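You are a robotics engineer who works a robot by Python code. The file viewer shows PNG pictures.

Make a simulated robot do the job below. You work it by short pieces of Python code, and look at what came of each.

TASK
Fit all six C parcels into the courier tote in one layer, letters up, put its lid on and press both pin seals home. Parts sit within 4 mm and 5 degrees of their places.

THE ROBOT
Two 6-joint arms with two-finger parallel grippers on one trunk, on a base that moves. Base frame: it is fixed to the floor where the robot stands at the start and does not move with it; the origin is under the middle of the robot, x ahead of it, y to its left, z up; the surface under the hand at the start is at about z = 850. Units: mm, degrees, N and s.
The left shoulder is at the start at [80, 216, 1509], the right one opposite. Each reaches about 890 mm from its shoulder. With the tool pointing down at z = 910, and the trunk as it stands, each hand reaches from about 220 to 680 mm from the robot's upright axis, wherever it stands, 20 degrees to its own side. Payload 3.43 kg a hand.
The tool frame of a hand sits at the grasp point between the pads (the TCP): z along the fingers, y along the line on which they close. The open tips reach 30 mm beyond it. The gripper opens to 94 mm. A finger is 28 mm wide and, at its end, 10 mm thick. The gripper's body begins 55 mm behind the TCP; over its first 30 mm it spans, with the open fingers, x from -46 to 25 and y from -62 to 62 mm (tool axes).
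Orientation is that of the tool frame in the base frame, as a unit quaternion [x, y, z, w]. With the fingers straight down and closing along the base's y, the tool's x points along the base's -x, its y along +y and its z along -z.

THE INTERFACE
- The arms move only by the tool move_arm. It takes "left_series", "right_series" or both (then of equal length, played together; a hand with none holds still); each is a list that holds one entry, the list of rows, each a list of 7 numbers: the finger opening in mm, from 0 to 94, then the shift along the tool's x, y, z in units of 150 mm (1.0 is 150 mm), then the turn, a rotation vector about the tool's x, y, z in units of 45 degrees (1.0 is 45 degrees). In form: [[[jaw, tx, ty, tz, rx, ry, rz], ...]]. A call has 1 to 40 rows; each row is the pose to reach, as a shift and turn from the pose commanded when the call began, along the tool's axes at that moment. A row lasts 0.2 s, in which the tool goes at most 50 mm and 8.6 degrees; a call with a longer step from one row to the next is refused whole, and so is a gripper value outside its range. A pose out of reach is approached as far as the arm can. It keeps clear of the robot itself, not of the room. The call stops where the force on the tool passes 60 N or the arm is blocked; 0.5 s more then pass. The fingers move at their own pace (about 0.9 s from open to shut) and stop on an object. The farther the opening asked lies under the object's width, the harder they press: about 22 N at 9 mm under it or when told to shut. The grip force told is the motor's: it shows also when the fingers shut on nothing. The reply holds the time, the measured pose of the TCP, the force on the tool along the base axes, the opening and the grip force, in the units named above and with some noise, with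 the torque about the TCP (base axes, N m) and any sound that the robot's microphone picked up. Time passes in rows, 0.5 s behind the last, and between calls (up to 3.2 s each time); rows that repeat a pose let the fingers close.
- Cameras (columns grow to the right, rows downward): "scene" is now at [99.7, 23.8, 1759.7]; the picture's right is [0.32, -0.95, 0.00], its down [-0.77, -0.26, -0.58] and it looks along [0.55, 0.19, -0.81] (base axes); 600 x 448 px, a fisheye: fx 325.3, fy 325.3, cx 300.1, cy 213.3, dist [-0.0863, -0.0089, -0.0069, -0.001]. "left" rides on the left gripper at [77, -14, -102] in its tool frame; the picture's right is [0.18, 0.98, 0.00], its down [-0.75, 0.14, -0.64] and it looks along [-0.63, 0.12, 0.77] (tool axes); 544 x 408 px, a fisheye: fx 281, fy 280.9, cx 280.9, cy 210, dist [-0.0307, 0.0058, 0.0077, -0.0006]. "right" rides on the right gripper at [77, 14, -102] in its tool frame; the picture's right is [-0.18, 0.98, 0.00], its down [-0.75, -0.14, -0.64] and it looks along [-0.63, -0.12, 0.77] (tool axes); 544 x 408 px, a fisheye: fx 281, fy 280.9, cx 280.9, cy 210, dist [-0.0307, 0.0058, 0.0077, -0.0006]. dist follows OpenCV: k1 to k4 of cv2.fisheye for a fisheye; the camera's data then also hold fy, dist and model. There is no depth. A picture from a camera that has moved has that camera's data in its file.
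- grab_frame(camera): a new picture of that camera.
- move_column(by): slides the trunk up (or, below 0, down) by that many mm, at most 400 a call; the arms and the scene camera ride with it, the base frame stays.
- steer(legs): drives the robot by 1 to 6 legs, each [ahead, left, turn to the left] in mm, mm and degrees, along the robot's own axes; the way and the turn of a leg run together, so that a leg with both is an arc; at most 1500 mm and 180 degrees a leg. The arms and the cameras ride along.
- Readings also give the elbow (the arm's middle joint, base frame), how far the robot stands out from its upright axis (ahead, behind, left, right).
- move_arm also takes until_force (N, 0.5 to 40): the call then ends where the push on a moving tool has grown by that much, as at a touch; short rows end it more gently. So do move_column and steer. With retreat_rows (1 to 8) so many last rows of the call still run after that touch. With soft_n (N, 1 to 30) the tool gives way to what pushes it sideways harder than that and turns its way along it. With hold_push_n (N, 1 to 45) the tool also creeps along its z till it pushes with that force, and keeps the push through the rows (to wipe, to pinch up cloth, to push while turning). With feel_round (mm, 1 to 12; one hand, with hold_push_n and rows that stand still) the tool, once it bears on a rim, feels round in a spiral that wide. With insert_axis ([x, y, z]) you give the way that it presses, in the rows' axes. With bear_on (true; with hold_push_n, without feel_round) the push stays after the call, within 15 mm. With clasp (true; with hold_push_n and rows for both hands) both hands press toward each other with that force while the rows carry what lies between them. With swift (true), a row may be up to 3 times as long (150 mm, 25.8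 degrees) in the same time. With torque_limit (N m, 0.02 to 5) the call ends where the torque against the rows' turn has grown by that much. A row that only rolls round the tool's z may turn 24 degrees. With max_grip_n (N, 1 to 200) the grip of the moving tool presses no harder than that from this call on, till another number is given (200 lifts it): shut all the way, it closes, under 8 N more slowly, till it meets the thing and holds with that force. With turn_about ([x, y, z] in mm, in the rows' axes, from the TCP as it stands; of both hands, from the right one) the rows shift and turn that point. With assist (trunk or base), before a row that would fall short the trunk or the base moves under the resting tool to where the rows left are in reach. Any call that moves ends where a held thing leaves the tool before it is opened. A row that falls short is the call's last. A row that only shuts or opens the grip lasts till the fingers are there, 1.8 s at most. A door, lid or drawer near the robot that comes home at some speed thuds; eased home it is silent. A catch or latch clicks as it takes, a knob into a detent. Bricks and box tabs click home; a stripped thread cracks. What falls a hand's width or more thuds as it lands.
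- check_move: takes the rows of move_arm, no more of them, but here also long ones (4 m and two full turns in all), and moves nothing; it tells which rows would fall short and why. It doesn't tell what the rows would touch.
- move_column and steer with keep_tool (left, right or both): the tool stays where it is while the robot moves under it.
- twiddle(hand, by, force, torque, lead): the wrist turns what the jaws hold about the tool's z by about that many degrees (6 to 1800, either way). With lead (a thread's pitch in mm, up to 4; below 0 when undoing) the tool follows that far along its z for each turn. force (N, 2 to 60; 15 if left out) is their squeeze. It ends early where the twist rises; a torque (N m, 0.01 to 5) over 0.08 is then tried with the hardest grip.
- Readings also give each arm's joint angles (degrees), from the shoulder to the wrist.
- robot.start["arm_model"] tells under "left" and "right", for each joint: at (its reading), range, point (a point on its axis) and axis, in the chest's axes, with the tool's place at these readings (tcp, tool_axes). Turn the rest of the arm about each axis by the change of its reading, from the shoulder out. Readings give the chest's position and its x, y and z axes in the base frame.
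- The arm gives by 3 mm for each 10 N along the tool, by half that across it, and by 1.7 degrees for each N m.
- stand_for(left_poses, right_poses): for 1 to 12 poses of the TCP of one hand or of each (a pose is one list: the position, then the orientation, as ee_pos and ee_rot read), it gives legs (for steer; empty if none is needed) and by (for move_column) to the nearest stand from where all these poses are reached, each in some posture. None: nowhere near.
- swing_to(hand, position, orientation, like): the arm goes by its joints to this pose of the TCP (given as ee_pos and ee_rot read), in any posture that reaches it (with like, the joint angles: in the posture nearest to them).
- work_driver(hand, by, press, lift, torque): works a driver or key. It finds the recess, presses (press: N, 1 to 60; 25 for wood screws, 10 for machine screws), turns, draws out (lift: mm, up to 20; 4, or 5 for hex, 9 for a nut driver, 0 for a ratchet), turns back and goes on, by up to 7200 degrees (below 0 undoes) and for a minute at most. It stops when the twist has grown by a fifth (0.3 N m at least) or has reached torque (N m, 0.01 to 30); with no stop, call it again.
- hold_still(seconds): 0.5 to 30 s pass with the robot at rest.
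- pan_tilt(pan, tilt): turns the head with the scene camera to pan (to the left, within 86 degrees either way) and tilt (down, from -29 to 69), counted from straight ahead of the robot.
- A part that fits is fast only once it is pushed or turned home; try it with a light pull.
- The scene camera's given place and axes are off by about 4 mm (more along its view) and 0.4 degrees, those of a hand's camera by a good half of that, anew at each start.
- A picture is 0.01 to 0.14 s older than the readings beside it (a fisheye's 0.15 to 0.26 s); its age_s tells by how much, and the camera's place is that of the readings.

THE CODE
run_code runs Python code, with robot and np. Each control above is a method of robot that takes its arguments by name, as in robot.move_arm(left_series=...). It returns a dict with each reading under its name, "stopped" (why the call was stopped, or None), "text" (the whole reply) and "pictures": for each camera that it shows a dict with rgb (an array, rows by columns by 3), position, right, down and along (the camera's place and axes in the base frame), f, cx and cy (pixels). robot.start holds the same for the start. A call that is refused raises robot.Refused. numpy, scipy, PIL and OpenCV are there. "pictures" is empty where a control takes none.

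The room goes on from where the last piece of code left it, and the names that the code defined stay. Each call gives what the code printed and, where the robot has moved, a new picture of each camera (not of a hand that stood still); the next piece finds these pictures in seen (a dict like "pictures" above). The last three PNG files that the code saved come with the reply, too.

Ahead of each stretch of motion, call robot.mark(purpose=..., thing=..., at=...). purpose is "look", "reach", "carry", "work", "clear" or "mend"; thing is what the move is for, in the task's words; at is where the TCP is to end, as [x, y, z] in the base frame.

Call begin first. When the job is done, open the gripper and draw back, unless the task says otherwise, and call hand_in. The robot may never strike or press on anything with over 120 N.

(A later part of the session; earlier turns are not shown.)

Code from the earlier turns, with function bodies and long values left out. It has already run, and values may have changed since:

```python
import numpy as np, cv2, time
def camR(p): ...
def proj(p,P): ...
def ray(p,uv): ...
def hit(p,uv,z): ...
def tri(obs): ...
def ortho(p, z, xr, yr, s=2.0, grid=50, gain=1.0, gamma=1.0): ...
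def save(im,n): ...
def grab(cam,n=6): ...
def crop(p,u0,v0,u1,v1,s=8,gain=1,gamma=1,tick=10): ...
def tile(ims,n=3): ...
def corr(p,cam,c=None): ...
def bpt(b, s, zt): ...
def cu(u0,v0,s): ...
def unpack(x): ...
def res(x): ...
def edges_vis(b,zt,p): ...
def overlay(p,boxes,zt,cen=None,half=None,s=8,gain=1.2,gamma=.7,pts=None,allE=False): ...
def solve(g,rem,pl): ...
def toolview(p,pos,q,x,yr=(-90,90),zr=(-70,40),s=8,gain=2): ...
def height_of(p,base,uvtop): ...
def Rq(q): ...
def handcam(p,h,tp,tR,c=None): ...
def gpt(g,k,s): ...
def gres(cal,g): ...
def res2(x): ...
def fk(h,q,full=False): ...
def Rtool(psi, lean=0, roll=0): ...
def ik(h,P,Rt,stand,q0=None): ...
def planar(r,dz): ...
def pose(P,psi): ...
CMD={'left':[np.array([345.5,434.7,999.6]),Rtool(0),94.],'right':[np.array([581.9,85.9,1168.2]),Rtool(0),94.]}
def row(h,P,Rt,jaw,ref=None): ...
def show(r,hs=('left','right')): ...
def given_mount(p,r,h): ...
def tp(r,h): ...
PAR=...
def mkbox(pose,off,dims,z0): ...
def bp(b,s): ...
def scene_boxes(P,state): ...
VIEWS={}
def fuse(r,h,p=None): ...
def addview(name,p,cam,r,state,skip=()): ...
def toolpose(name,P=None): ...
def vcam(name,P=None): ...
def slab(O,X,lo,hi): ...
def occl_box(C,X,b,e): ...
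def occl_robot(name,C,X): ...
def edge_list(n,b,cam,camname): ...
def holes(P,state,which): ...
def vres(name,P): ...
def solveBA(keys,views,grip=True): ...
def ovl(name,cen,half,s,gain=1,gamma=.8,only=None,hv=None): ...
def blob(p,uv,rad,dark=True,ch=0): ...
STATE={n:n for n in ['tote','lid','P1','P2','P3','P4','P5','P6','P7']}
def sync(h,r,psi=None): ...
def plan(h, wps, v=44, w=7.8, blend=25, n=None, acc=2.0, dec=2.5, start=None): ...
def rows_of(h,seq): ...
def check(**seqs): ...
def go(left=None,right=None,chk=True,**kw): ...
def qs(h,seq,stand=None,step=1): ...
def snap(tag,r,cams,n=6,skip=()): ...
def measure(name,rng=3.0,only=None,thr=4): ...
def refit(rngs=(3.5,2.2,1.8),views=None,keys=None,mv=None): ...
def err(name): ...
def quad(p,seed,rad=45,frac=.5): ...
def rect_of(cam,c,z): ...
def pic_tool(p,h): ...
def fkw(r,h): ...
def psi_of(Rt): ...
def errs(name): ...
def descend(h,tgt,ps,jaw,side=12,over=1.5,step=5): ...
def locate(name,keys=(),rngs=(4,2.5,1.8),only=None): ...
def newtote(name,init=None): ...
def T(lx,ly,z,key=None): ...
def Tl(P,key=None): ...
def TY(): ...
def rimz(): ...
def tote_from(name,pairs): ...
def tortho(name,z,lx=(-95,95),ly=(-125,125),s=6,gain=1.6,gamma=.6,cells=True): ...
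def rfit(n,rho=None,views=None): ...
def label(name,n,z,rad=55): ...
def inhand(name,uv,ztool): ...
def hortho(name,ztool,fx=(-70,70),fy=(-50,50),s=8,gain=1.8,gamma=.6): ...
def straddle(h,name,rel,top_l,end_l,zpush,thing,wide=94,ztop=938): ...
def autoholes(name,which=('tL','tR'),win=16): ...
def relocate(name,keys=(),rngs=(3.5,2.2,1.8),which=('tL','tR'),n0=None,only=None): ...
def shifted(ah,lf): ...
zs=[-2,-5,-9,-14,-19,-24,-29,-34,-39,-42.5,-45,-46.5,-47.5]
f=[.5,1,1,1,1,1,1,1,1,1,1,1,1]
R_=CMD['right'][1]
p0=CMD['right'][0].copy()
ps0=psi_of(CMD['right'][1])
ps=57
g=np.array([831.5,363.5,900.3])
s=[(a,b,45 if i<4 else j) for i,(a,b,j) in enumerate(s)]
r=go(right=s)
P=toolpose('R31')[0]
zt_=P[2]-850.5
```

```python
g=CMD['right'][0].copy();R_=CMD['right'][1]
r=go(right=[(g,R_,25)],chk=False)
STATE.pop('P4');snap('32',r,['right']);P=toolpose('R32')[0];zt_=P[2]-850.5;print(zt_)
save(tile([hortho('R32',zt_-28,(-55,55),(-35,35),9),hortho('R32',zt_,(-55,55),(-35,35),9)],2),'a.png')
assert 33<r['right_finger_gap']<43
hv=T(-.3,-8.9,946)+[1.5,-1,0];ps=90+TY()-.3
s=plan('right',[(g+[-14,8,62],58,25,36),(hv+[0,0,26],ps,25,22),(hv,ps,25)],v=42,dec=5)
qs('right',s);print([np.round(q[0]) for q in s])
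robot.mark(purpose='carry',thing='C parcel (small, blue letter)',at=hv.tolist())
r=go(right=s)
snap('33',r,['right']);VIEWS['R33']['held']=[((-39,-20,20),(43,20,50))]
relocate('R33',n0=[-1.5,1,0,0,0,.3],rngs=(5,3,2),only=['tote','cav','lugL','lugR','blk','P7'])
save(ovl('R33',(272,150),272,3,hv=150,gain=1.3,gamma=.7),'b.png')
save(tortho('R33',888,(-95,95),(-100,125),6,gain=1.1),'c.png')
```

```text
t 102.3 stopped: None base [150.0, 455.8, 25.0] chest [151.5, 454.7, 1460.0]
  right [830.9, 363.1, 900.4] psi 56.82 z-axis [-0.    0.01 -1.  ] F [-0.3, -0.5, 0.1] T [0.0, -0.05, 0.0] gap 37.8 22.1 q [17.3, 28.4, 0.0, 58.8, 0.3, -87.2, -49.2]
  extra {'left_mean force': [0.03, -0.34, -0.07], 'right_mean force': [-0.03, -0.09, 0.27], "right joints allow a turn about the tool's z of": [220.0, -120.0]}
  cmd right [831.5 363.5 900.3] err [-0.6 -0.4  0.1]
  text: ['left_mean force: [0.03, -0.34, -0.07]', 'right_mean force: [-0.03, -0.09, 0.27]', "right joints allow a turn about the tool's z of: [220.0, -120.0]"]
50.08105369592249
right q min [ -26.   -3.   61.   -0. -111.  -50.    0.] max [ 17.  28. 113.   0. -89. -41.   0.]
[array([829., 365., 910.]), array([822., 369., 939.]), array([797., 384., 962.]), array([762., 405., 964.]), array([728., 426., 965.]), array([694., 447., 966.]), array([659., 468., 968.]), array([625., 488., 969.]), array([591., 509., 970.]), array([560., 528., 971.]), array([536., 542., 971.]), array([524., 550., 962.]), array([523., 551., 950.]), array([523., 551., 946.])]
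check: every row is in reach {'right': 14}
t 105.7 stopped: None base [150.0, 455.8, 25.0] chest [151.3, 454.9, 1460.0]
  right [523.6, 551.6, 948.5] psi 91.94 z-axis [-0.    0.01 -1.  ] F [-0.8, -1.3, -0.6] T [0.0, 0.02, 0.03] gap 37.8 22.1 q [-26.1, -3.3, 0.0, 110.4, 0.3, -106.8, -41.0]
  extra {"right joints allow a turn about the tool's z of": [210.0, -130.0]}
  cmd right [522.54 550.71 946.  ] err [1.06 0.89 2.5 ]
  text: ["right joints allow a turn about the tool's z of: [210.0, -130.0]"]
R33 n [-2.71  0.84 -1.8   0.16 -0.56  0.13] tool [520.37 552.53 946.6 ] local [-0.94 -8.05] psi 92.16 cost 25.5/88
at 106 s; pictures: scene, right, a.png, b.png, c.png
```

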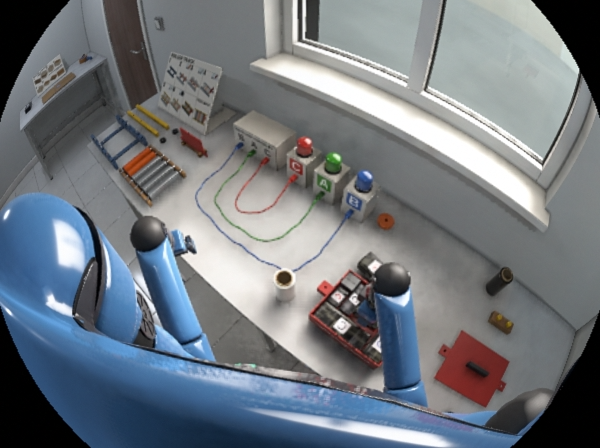

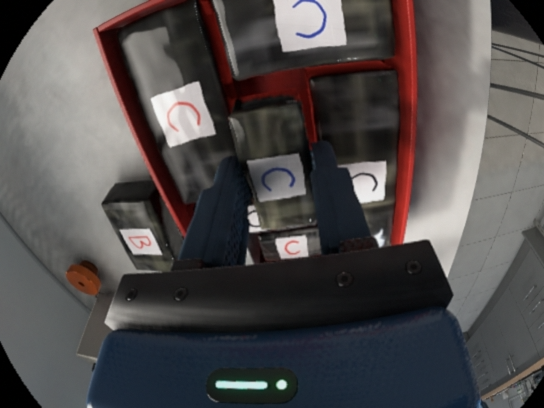

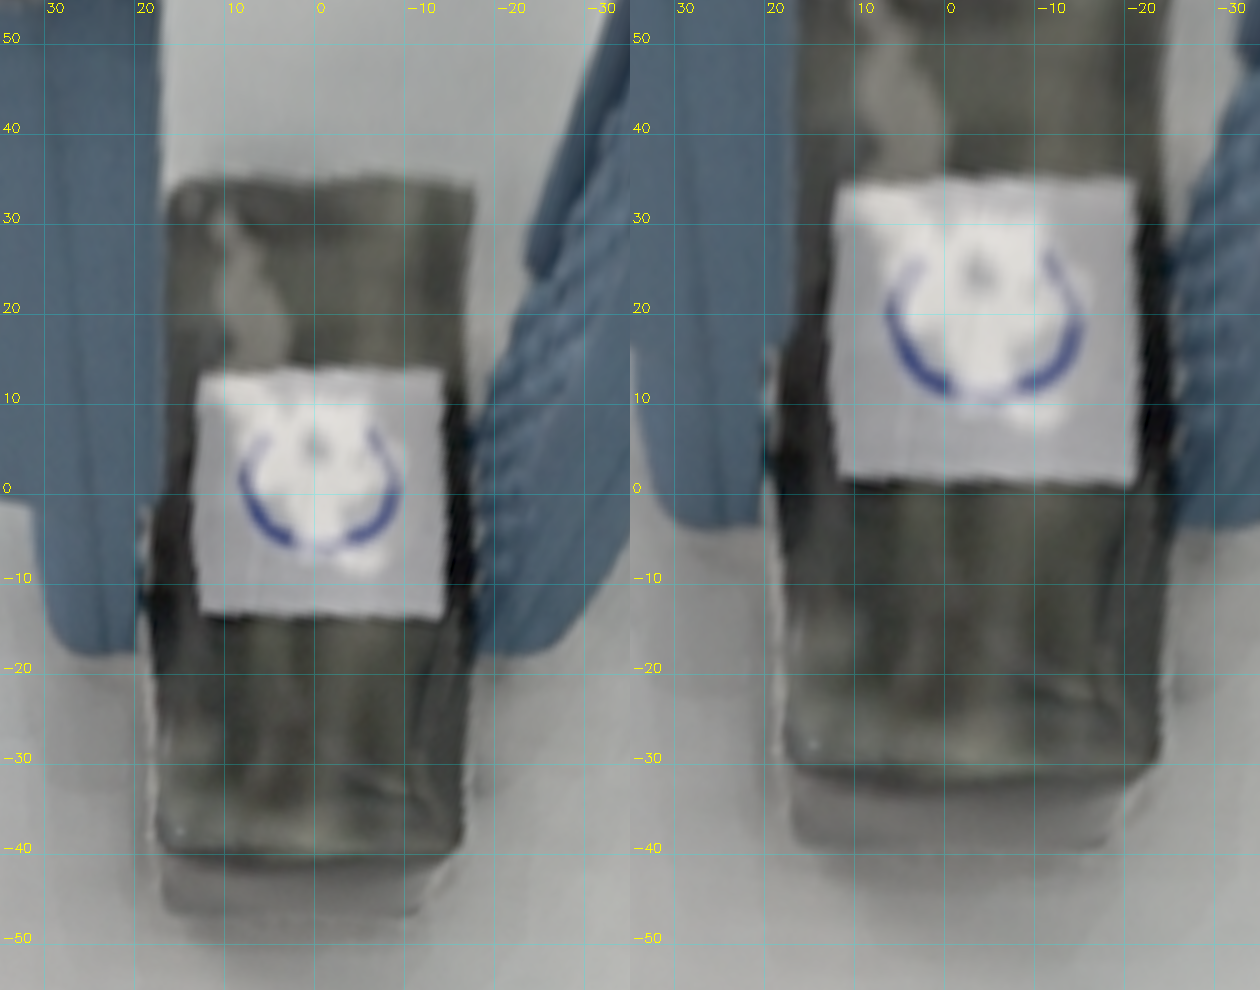

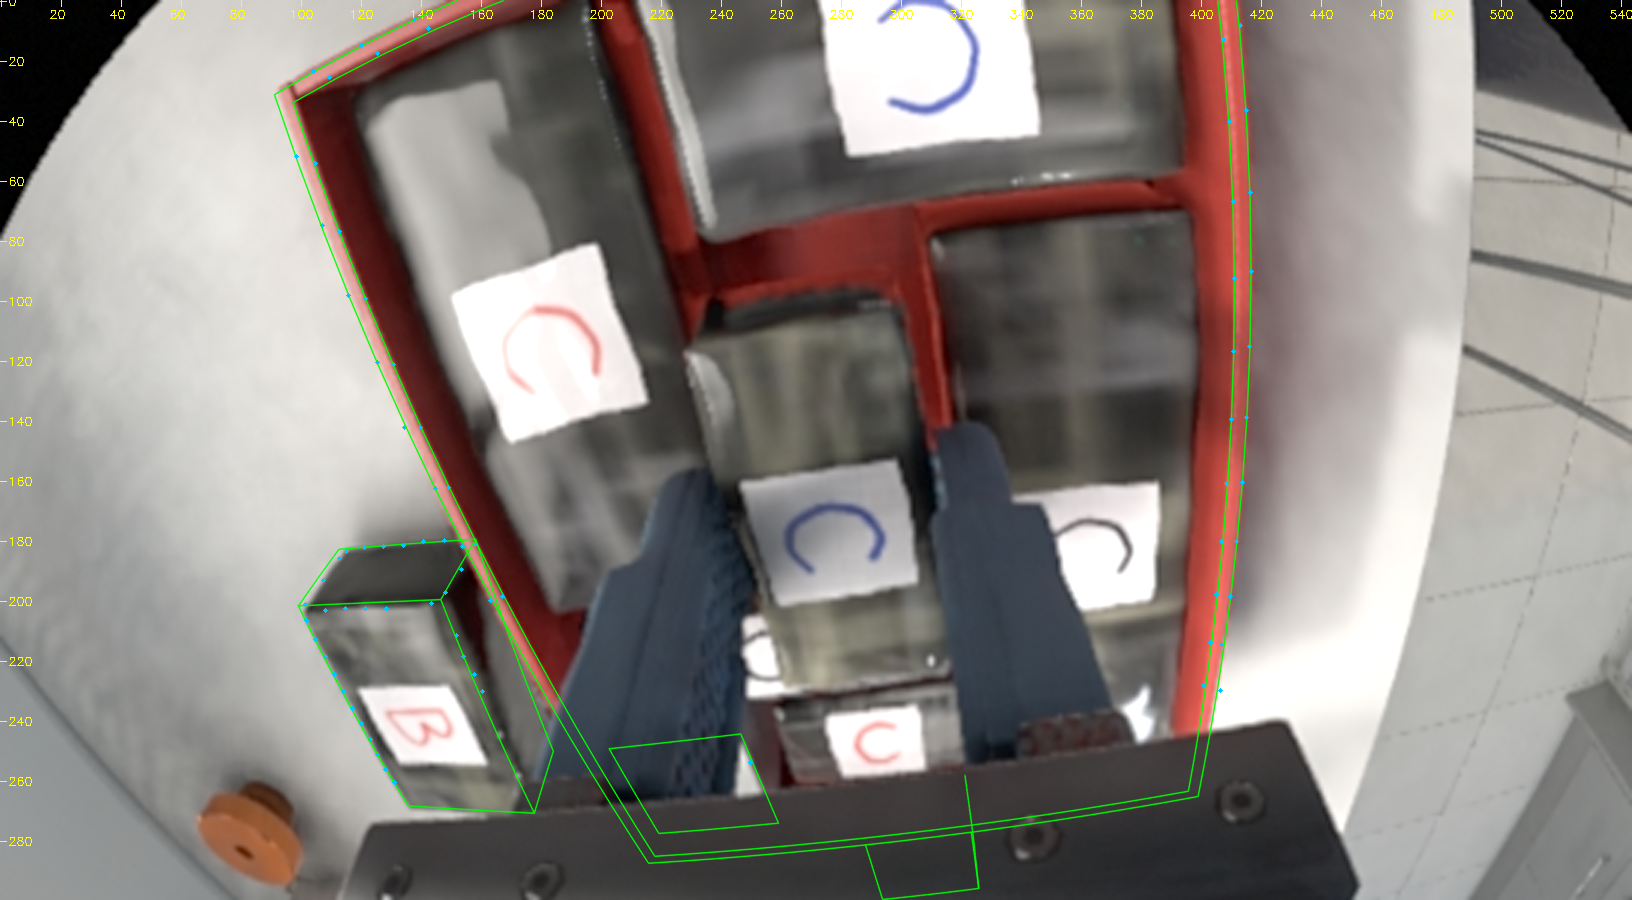

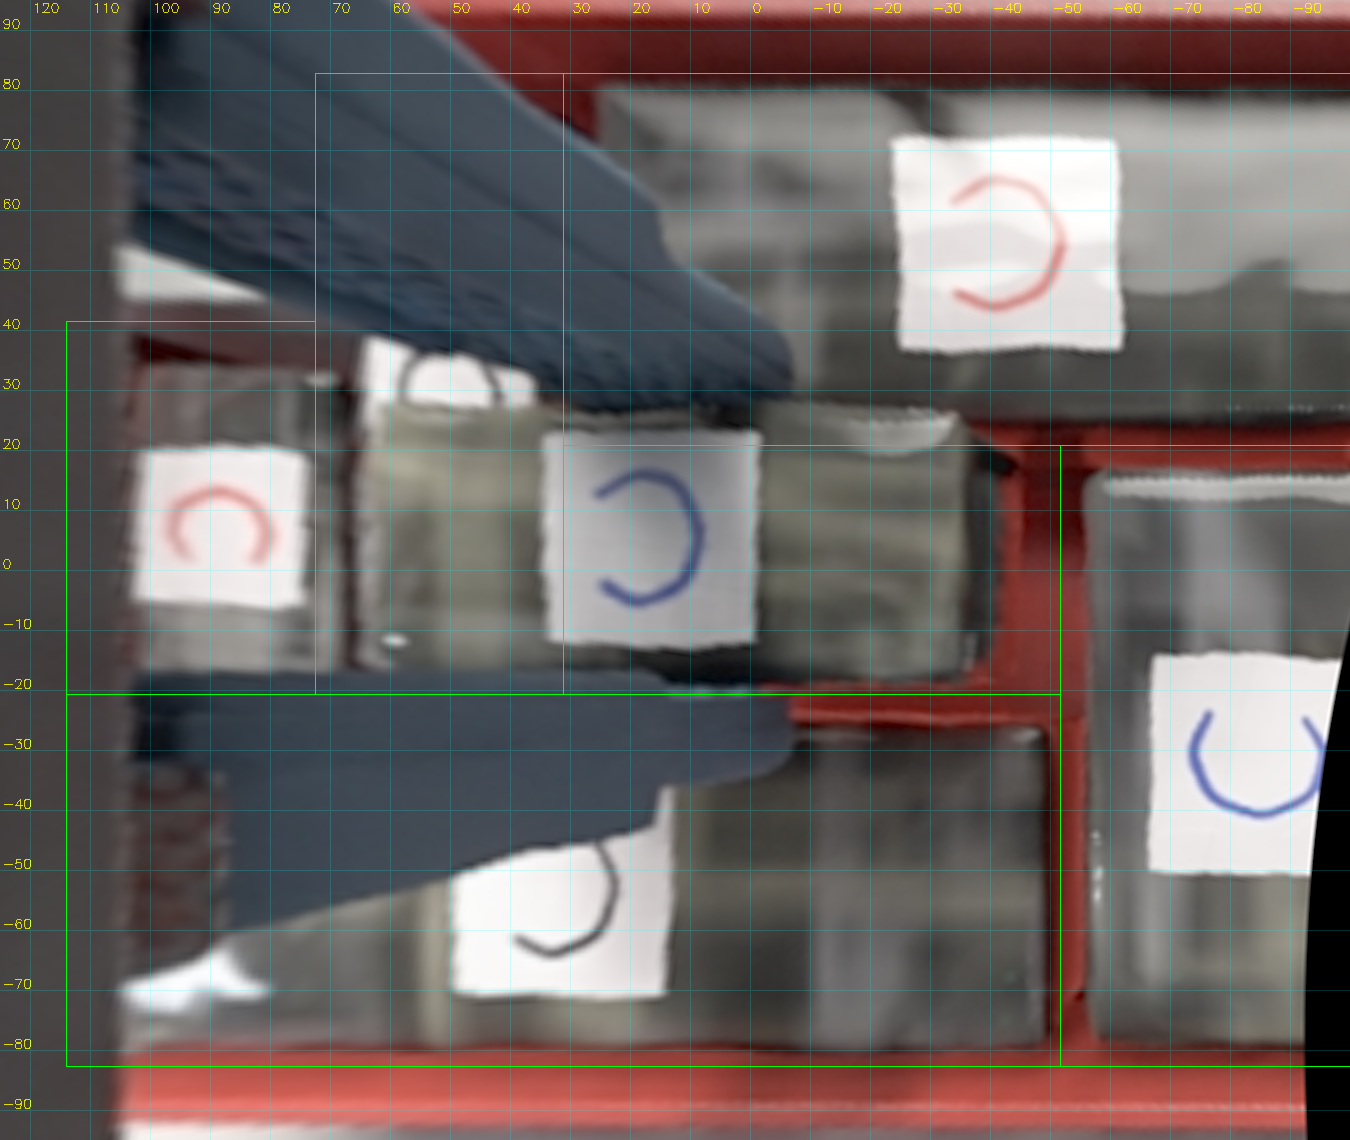

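```python
import inspect
p=grab('right',4); save(cv2.resize(p['rgb'],None,fx=2,fy=2,interpolation=cv2.INTER_CUBIC),'a.png')
```

```text
at 106 s; pictures: a.png
```

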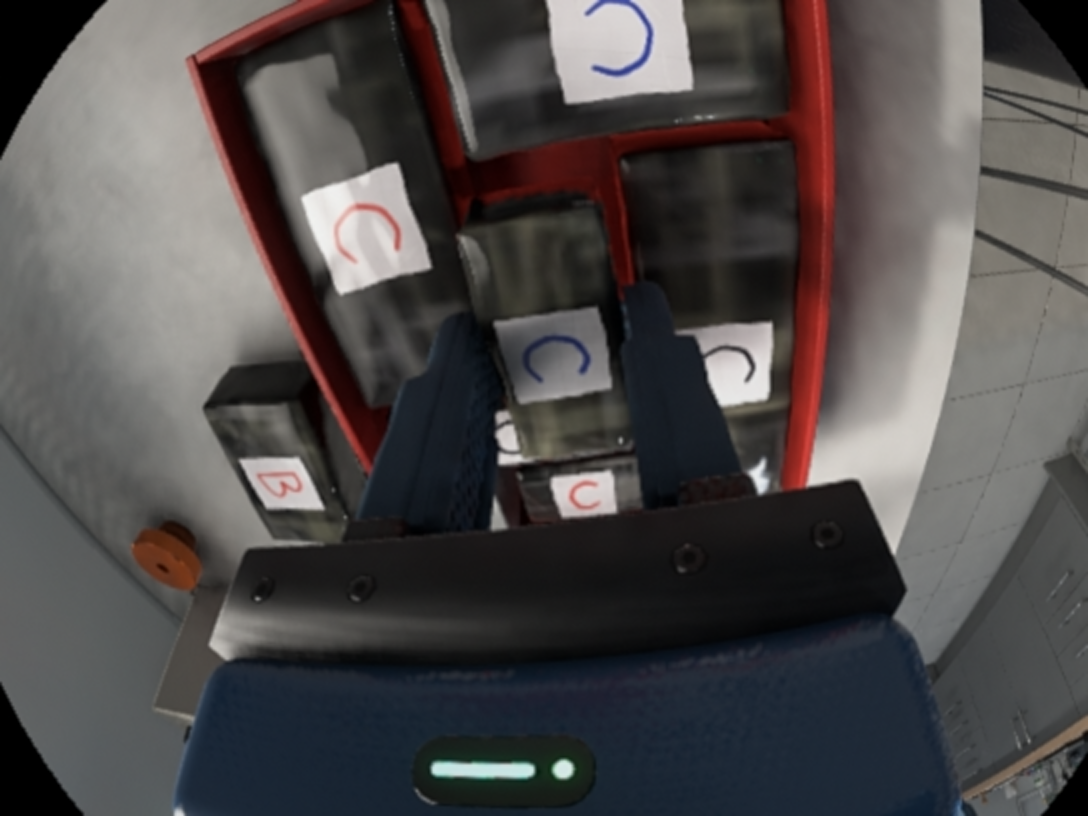

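```python
p0=CMD['right'][0].copy();Rt=CMD['right'][1]
a=np.radians(2.56);d=np.array([np.cos(a)*.5+np.sin(a)*1.0,np.sin(a)*.5-np.cos(a)*1.0,0])
p1=p0+d+[0,0,-4];p2=p0+d+[0,0,-27.5]
robot.mark(purpose='carry',thing='C parcel',at=[float(x) for x in p2])
seq=plan('right',[(p1,Rt,25,2),(p2,Rt,25)],v=4.5,acc=1,dec=3)
print(len(seq))
r=go(right=seq,until_force=2.5)
snap('34',r,['right'])
save(cv2.resize(VIEWS['R34']['p']['rgb'],None,fx=2,fy=2,interpolation=cv2.INTER_CUBIC),'a.png')
```

```text
8
check: every row is in reach {'right': 8}
t 107.8 stopped: stopped in row 8 (right hand): the force on the tool changed by as much as was asked; the commanded pose now lies on the row's line, as far along as the tool got base [150.0, 455.8, 25.0] chest [151.3, 454.8, 1460.0]
  right [521.5, 550.3, 923.0] psi 92.11 z-axis [ 0.  0. -1.] F [-0.4, -0.7, 1.5] T [0.01, -0.05, -0.02] gap 37.8 22.3 q [-26.0, -4.1, 0.0, 106.6, 0.2, -102.2, -41.1]
  extra {"right joints allow a turn about the tool's z of": [210.0, -130.0], 'stopped in row 8 (right hand)': "the force on the tool changed by as much as was asked; the commanded pose now lies on the row's line, as far along as the tool got"}
  cmd right [521.5 550.3 923. ] err [0. 0. 0.]
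  text: ["right joints allow a turn about the tool's z of: [210.0, -130.0]", "stopped in row 8 (right hand): the force on the tool changed by as much as was asked; the commanded pose now lies on the row's line, as far along as the tool got"]
at 108 s; pictures: scene, right, a.png
```

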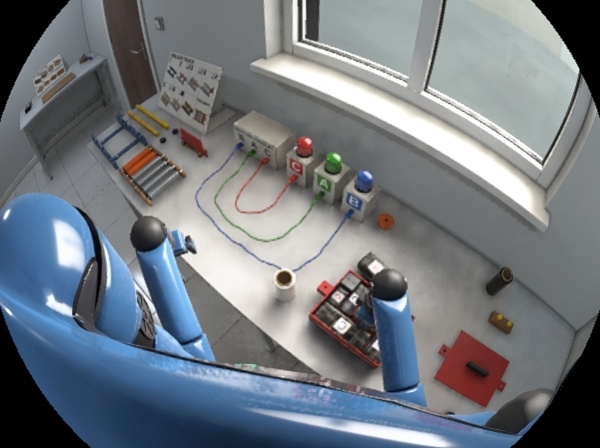

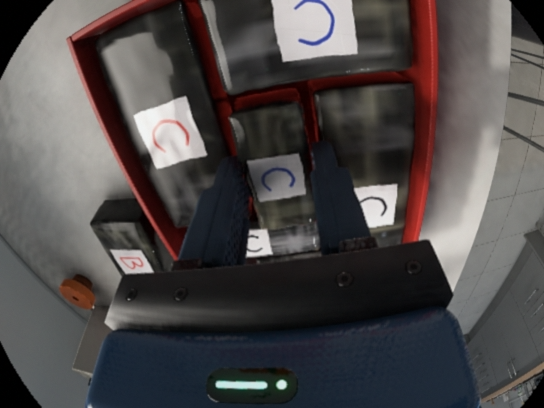

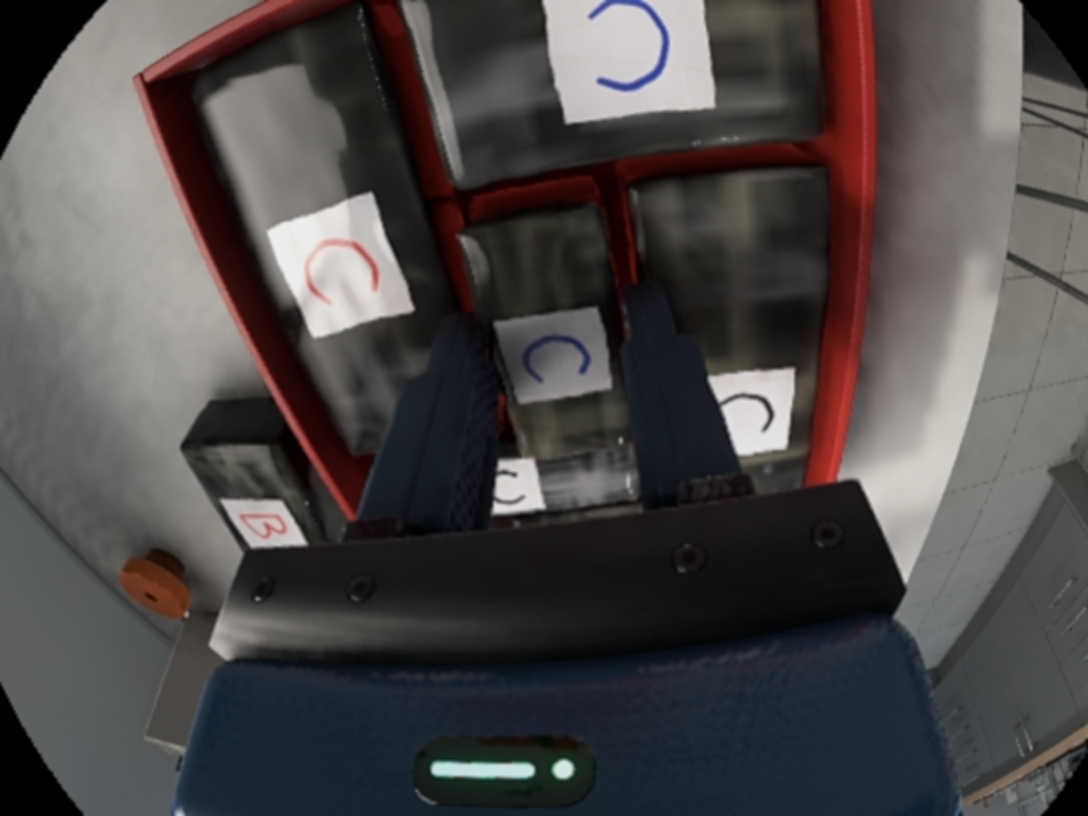

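```python
VIEWS['R34']['held']=VIEWS['R33'].get('held')
try:
    relocate('R34',which=(),n0=PAR['n_R33'].copy(),only=['tote','cav'])
except Exception as e:
    print('err',e)
print(errs('R34'))
save(tortho('R34',890,s=5,cells=False),'a.png')
```

```text
R34 n [-2.05  1.62 -1.79  0.1   0.    0.41] tool [520.55 551.38 921.44] local [-0.81 -9.2 ] psi 92.47 cost 5.1/54
(array([-0.95,  1.08, -1.56]), np.float64(0.20989651161795564))
at 108 s; pictures: a.png
```

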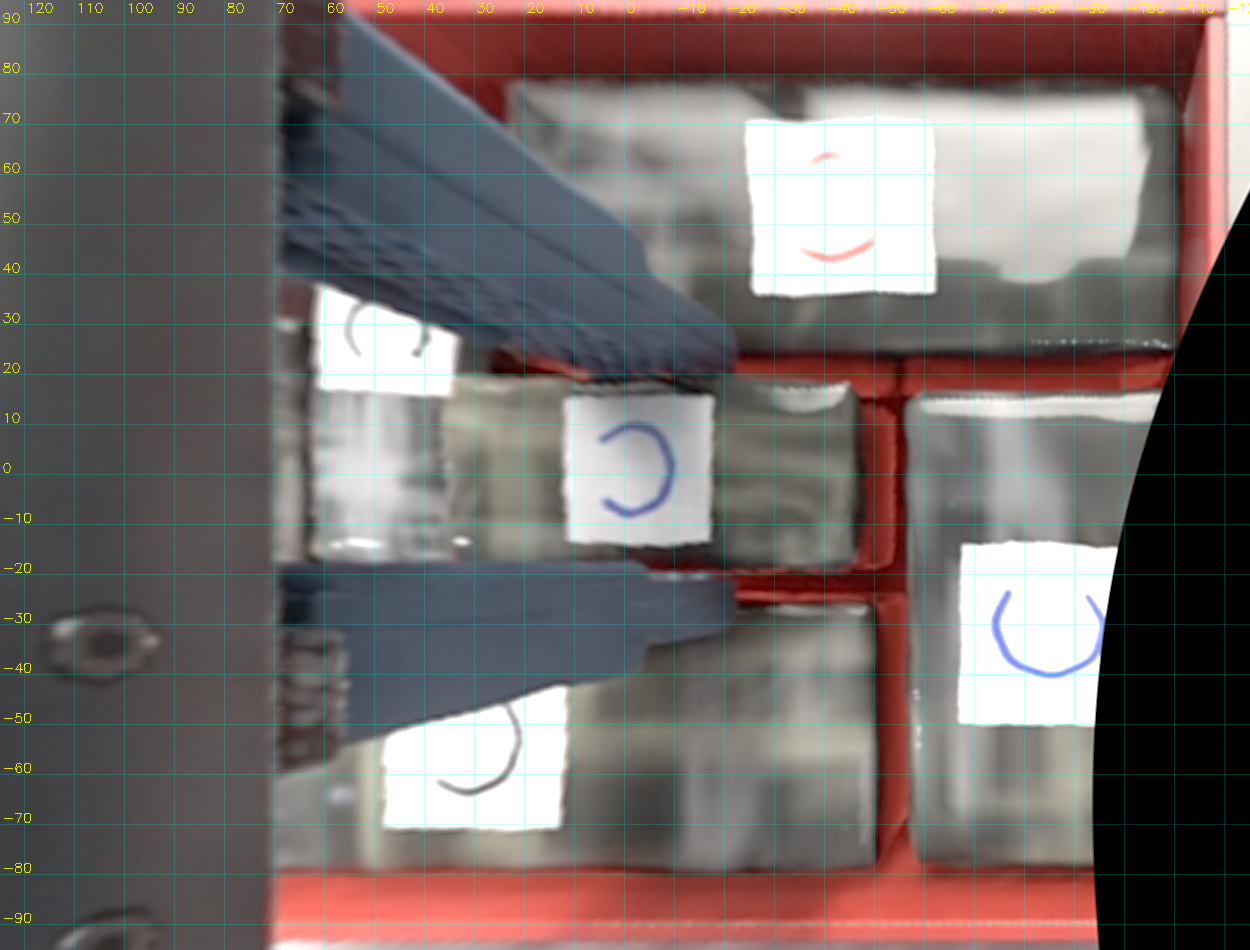

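```python
print(list(VIEWS))
L=PAR['lid']
ims=[]
for n in VIEWS:
    cam=vcam(n);P=np.array([L[0],L[1],870.])
    if (P-cam['position'])@cam['along']<=0: continue
    uv=proj(cam,P);H,W=cam['rgb'].shape[:2]
    if 10<uv[0]<W-10 and 10<uv[1]<H-10:
        print(n,uv.round(0),np.linalg.norm(P-cam['position']).round(0),cam['position'].round(0))
print('pins')
for n in VIEWS:
    cam=vcam(n);P=np.array([815,175,890.])
    if (P-cam['position'])@cam['along']<=0: continue
    uv=proj(cam,P);H,W=cam['rgb'].shape[:2]
    if 10<uv[0]<W-10 and 10<uv[1]<H-10:
        print(n,uv.round(0),np.linalg.norm(P-cam['position']).round(0),cam['position'].round(0))
```

```text
['S0', 'R0', 'L0', 'S1', 'R1', 'L1', 'L2', 'R2', 'S2', 'L3', 'R3', 'L5', 'S5', 'L6', 'L7', 'L8', 'L9', 'L10', 'L11', 'L12', 'L13', 'R14', 'S14', 'R15', 'S15', 'R16', 'R17', 'R18', 'R19', 'R20', 'R21', 'R22', 'R23', 'R24', 'R25', 'S25', 'R26', 'R27', 'R28', 'R29', 'R30', 'R31', 'R32', 'R33', 'R34']
S0 [308. 236.] 1045.0 [  98.   19. 1763.]
R0 [340.  88.] 422.0 [ 502.  103. 1271.]
L0 [ 86. 261.] 484.0 [ 274.  419. 1096.]
S1 [395. 318.] 970.0 [ 289.  353. 1763.]
R1 [99. 30.] 489.0 [ 693.  437. 1271.]
S2 [395. 318.] 970.0 [ 288.  350. 1763.]
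S5 [400. 313.] 925.0 [ 287.  350. 1714.]
S14 [400. 313.] 925.0 [ 288.  350. 1714.]
S15 [443. 359.] 940.0 [ 270.  389. 1714.]
R22 [ 12. 247.] 543.0 [ 446.  644. 1062.]
R25 [204. 150.] 237.0 [ 516.  230. 1073.]
S25 [477. 369.] 991.0 [ 232.  513. 1714.]
R26 [378. 328.] 328.0 [ 365.    6. 1000.]
R27 [376. 326.] 331.0 [ 362.    7. 1004.]
R28 [ 18. 245.] 529.0 [ 443.  626. 1066.]
pins
S0 [324. 187.] 1140.0 [  98.   19. 1763.]
R0 [355. 200.] 498.0 [ 502.  103. 1271.]
L0 [117. 327.] 629.0 [ 274.  419. 1096.]
S1 [407. 259.] 1034.0 [ 289.  353. 1763.]
R1 [137. 139.] 478.0 [ 693.  437. 1271.]
R2 [459.  23.] 326.0 [ 690.   44. 1161.]
S2 [407. 259.] 1035.0 [ 288.  350. 1763.]
R3 [487.  28.] 287.0 [ 690.   44. 1113.]
S5 [411. 252.] 994.0 [ 287.  350. 1714.]
L11 [ 52. 288.] 518.0 [ 429.  474. 1062.]
L12 [ 40. 320.] 506.0 [ 422.  473. 1004.]
L13 [ 57. 329.] 491.0 [ 415.  439. 1001.]
R14 [493.  69.] 247.0 [ 726.   39. 1075.]
S14 [411. 252.] 994.0 [ 288.  350. 1714.]
R15 [491.  69.] 246.0 [ 726.   39. 1075.]
S15 [476. 305.] 1011.0 [ 270.  389. 1714.]
R22 [ 73. 322.] 621.0 [ 446.  644. 1062.]
R23 [ 65. 346.] 609.0 [ 443.  644. 1002.]
R24 [ 72. 348.] 586.0 [ 446.  617. 1003.]
R25 [238. 302.] 355.0 [ 516.  230. 1073.]
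S25 [506. 316.] 1064.0 [ 232.  513. 1714.]
R26 [329. 388.] 493.0 [ 365.    6. 1000.]
R27 [328. 386.] 496.0 [ 362.    7. 1004.]
R28 [ 79. 321.] 610.0 [ 443.  626. 1066.]
R29 [ 73. 343.] 598.0 [ 440.  622. 1018.]
R30 [ 73. 343.] 600.0 [ 442.  626. 1019.]
at 108 s; pictures: none, as the robot has not moved
```

```python
def cc(n,P,half,s,hv=None,gain=1.5,gamma=.7):
    cam=vcam(n);uv=proj(cam,np.array(P,float));H,W=cam['rgb'].shape[:2];hv=hv or half
    u0=int(min(max(uv[0]-half,0),W-2*half));v0=int(min(max(uv[1]-hv,0),H-2*hv))
    im=crop(cam,u0,v0,u0+2*half,v0+2*hv,s,gain,gamma,tick=10);cv2.putText(im,n,(40,50),0,.8,(0,255,0),2);return im
P=[L[0],L[1],870]
save(tile([cc('R25',P,70,5),cc('R0',P,50,7),cc('R26',P,50,7),cc('L0',P,50,7)],2),'a.png')
P=[815,175,880]
save(tile([cc('R14',P,50,7),cc('R25',P,35,10),cc('R0',P,35,10),cc('R1',P,35,10)],2),'b.png')
```

```text
at 108 s; pictures: a.png, b.png
```

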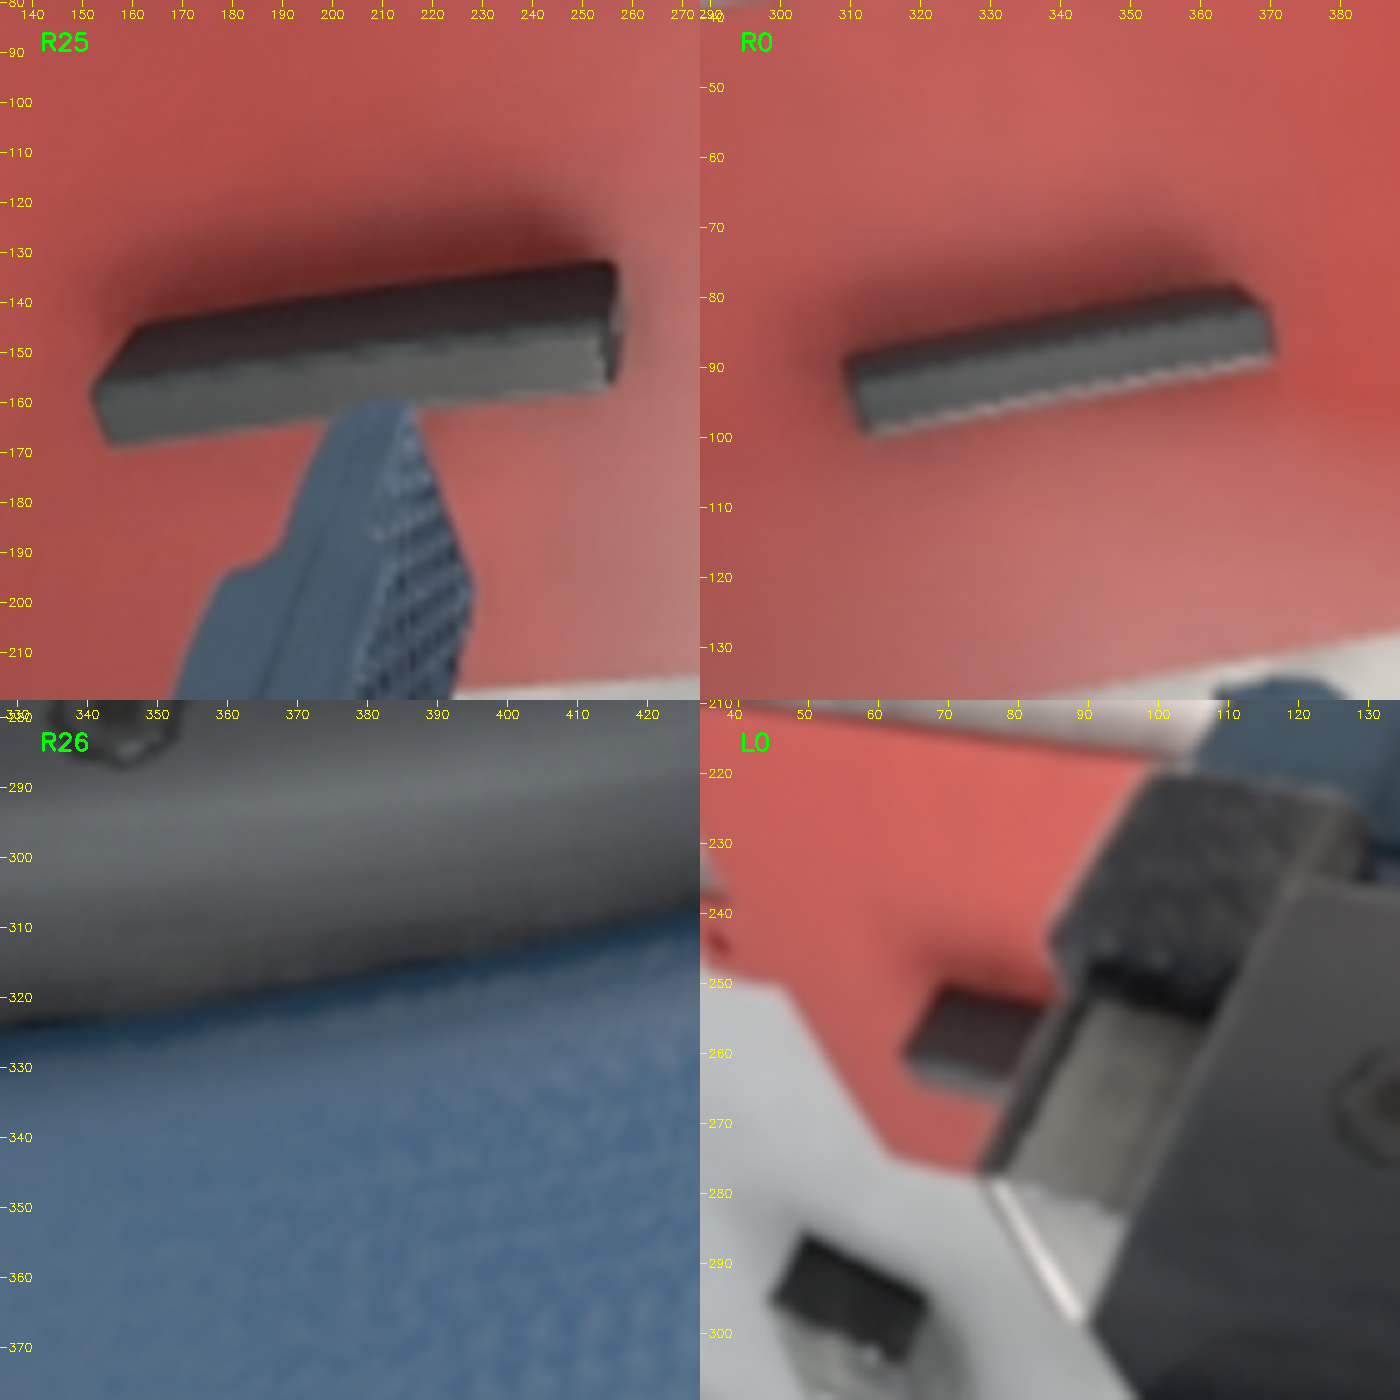

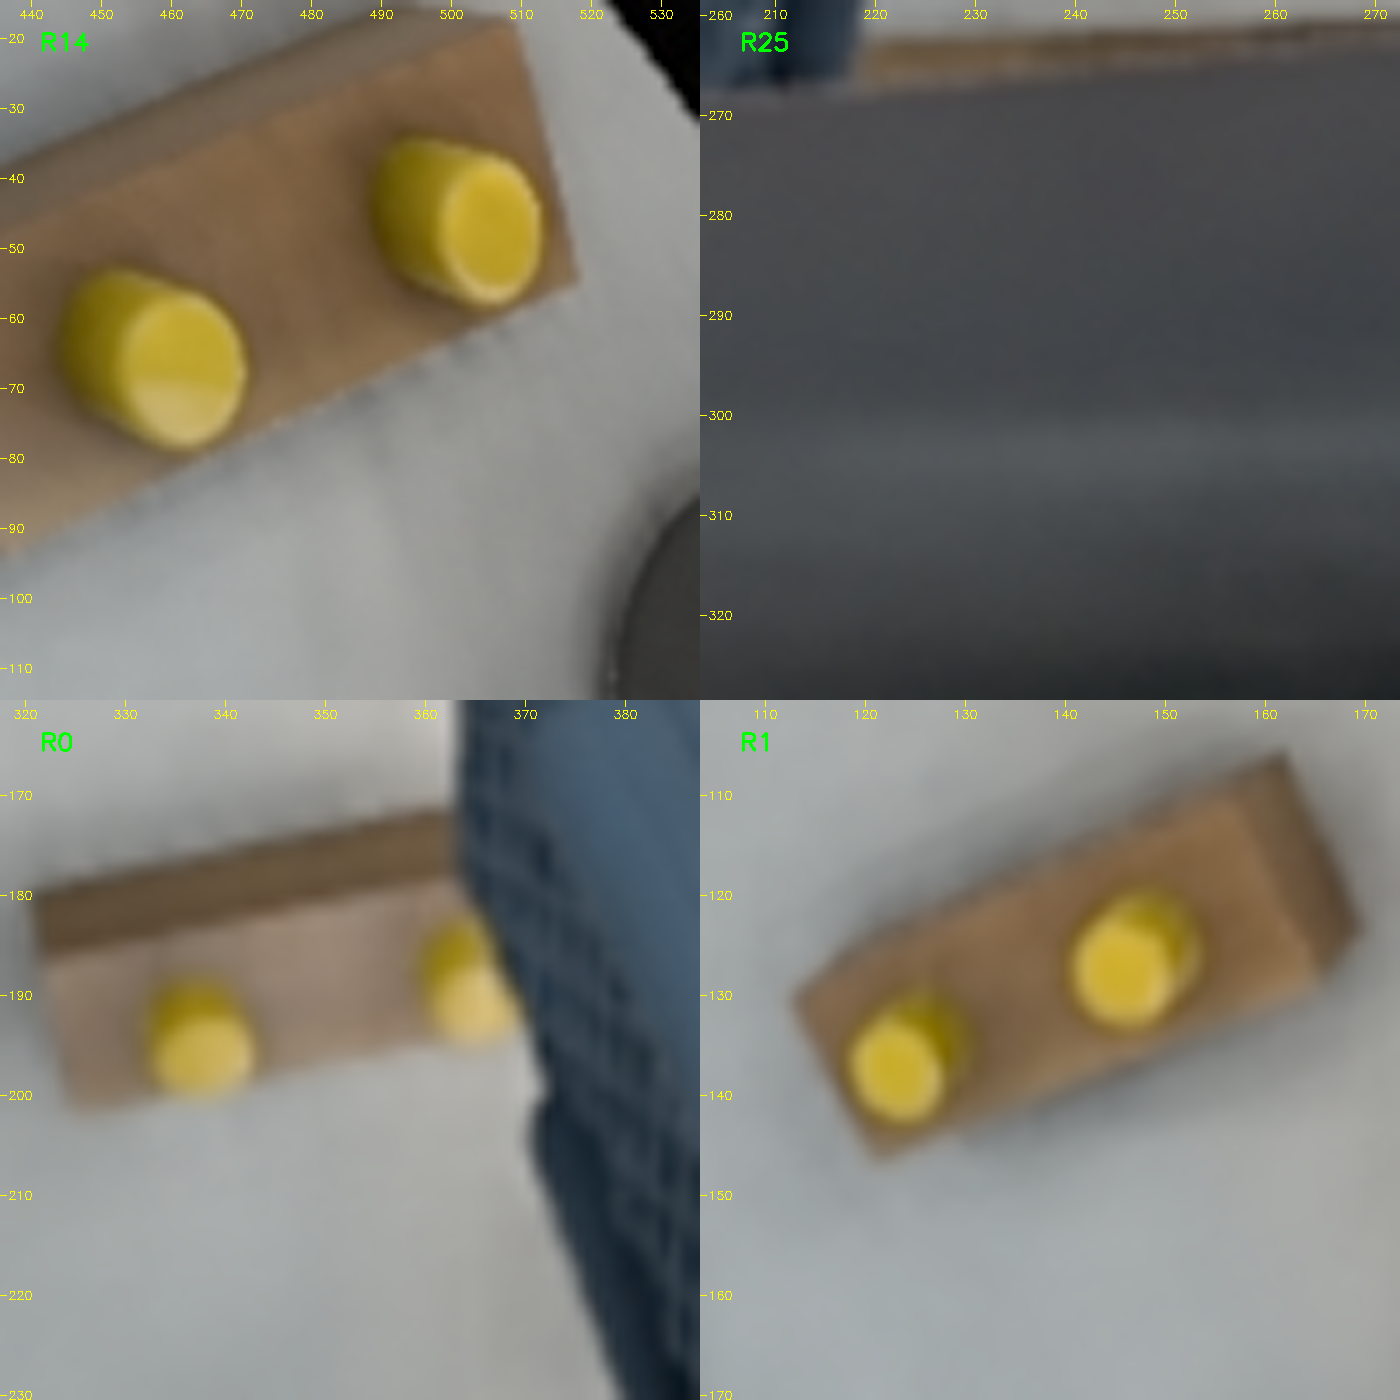

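```python
def Ll(P,key='lid'): return Tl(P,key)
c=vcam('R25')
for uv in [(160.7,144.7),(256.3,131.7)]: print('bottom',Ll(hit(c,np.array(uv),855.3)))
for z in (875,880,885):
    print(z,[Ll(hit(c,np.array(uv),z)).round(1) for uv in [(151.3,157.7),(155.5,169.3),(256.8,156.5),(255,143)]])
c=vcam('R0')
for uv in [(309.2,88.4),(365.5,78.3)]: print('bottom',Ll(hit(c,np.array(uv),855.3)))
for z in (875,880,885):
    print(z,[Ll(hit(c,np.array(uv),z)).round(1) for uv in [(312,99.8),(371,89.2),(369.5,81.5)]])
# pins
A=[(vcam('R14'),np.array([461.7,67.5])),(vcam('R0'),np.array([337.7,196.2])),(vcam('R1'),np.array([123.2,137.5]))]
B=[(vcam('R14'),np.array([505.7,47.5])),(vcam('R0'),np.array([365.5,190.7])),(vcam('R1'),np.array([145.7,127.7]))]
print(tri(A));print(tri(B))
XA=tri(A)[0];XB=tri(B)[0]
save(tile([ortho(vcam('R14'),XA[2],(780,850),(120,230),8,10),ortho(vcam('R1'),XA[2],(780,850),(120,230),8,10)],1),'a.png')
```

```text
bottom [ -5.   -45.49]
bottom [-5.13 43.46]
875 [array([ -2.8, -47.9]), array([  9.1, -47.8]), array([ 8.2, 43.5]), array([-4. , 43.7])]
880 [array([ -5.3, -44.9]), array([  6.4, -44.8]), array([ 5.5, 44.2]), array([-6.4, 44.4])]
885 [array([ -7.7, -41.9]), array([  3.7, -41.8]), array([ 2.8, 44.9]), array([-8.8, 45.1])]
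bottom [ -4.7  -43.39]
bottom [-4.18 44.78]
875 [array([  7.9, -43.9]), array([ 8.5, 45.9]), array([-3.9, 45.3])]
880 [array([  6.3, -44. ]), array([ 6.8, 44.6]), array([-5.4, 44.1])]
885 [array([  4.7, -44.2]), array([ 5.2, 43.3]), array([-6.9, 42.8])]
(array([806.66, 146.32, 884.87]), [array([-0.77, -0.3 ]), array([0.34, 0.17]), array([-0.07,  0.05])])
(array([802.86, 196.47, 885.13]), [array([-0.55, -0.41]), array([0.24, 0.12]), array([-0.06,  0.15])])
at 108 s; pictures: a.png
```

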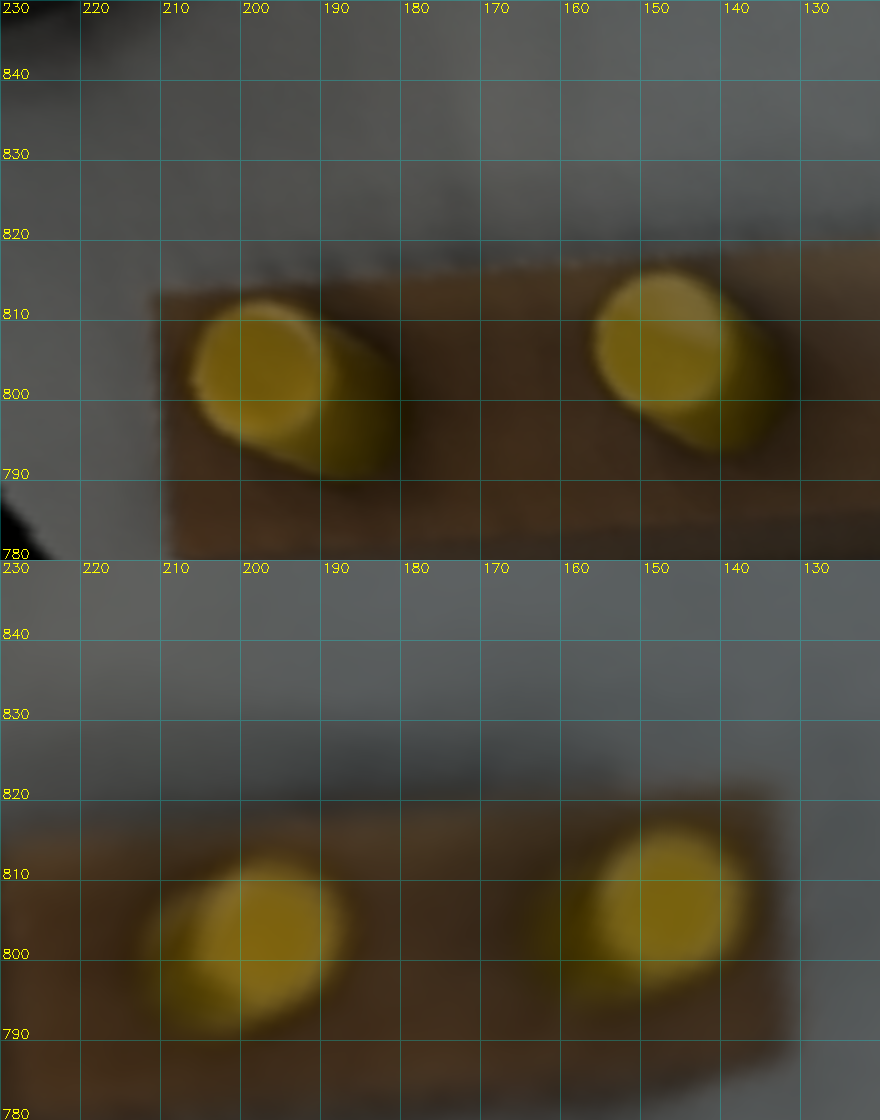

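```python
PINS=[XA,XB]
CMD['right'][0]=np.array([523.0,549.8,921.5]);p0=CMD['right'][0].copy();Rt=CMD['right'][1]
pe=T(6,-32,985)+[2.5,-2,0]
robot.mark(purpose='clear',thing='C parcel',at=[float(x) for x in pe])
r=go(right=[(p0,Rt,46)])
seq=plan('right',[(p0+[0,0,30],Rt,46,20),(pe,93,46)],v=30,acc=1.5,dec=3)
r=go(right=seq)
snap('35',r,['right','scene'])
save(cv2.resize(VIEWS['R35']['p']['rgb'],None,fx=2,fy=2,interpolation=cv2.INTER_CUBIC),'a.png')
```

```text
check: every row is in reach {'right': 1}
t 108.6 stopped: None base [150.0, 455.8, 25.0] chest [151.3, 454.8, 1460.0]
  right [521.5, 550.4, 923.0] psi 92.11 z-axis [ 0.  0. -1.] F [0.1, 0.4, 1.6] T [0.0, -0.02, -0.01] gap 45.7 0.2 q [-26.0, -4.1, 0.0, 106.6, 0.1, -102.2, -41.1]
  extra {'left_mean force': [0.0, -0.08, 0.18], 'right_mean force': [-0.26, -0.23, 1.15], "right joints allow a turn about the tool's z of": [210.0, -130.0]}
  cmd right [523.  549.8 921.5] err [-1.5  0.6  1.5]
  text: ['left_mean force: [0.0, -0.08, 0.18]', 'right_mean force: [-0.26, -0.23, 1.15]', "right joints allow a turn about the tool's z of: [210.0, -130.0]"]
check: every row is in reach {'right': 5}
t 110.1 stopped: None base [150.0, 455.8, 25.0] chest [151.3, 454.8, 1460.0]
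  right [529.8, 526.5, 986.3] psi 93.08 z-axis [-0.    0.01 -1.  ] F [-0.2, 0.0, -1.0] T [0.01, -0.04, 0.01] gap 45.9 0.1 q [-22.2, -3.8, 0.0, 117.8, 0.3, -113.8, -45.7]
  extra {"right joints allow a turn about the tool's z of": [210.0, -120.0]}
  cmd right [530.87 526.91 985.  ] err [-1.07 -0.41  1.3 ]
  text: ["right joints allow a turn about the tool's z of: [210.0, -120.0]"]
at 110 s; pictures: scene, right, a.png
```

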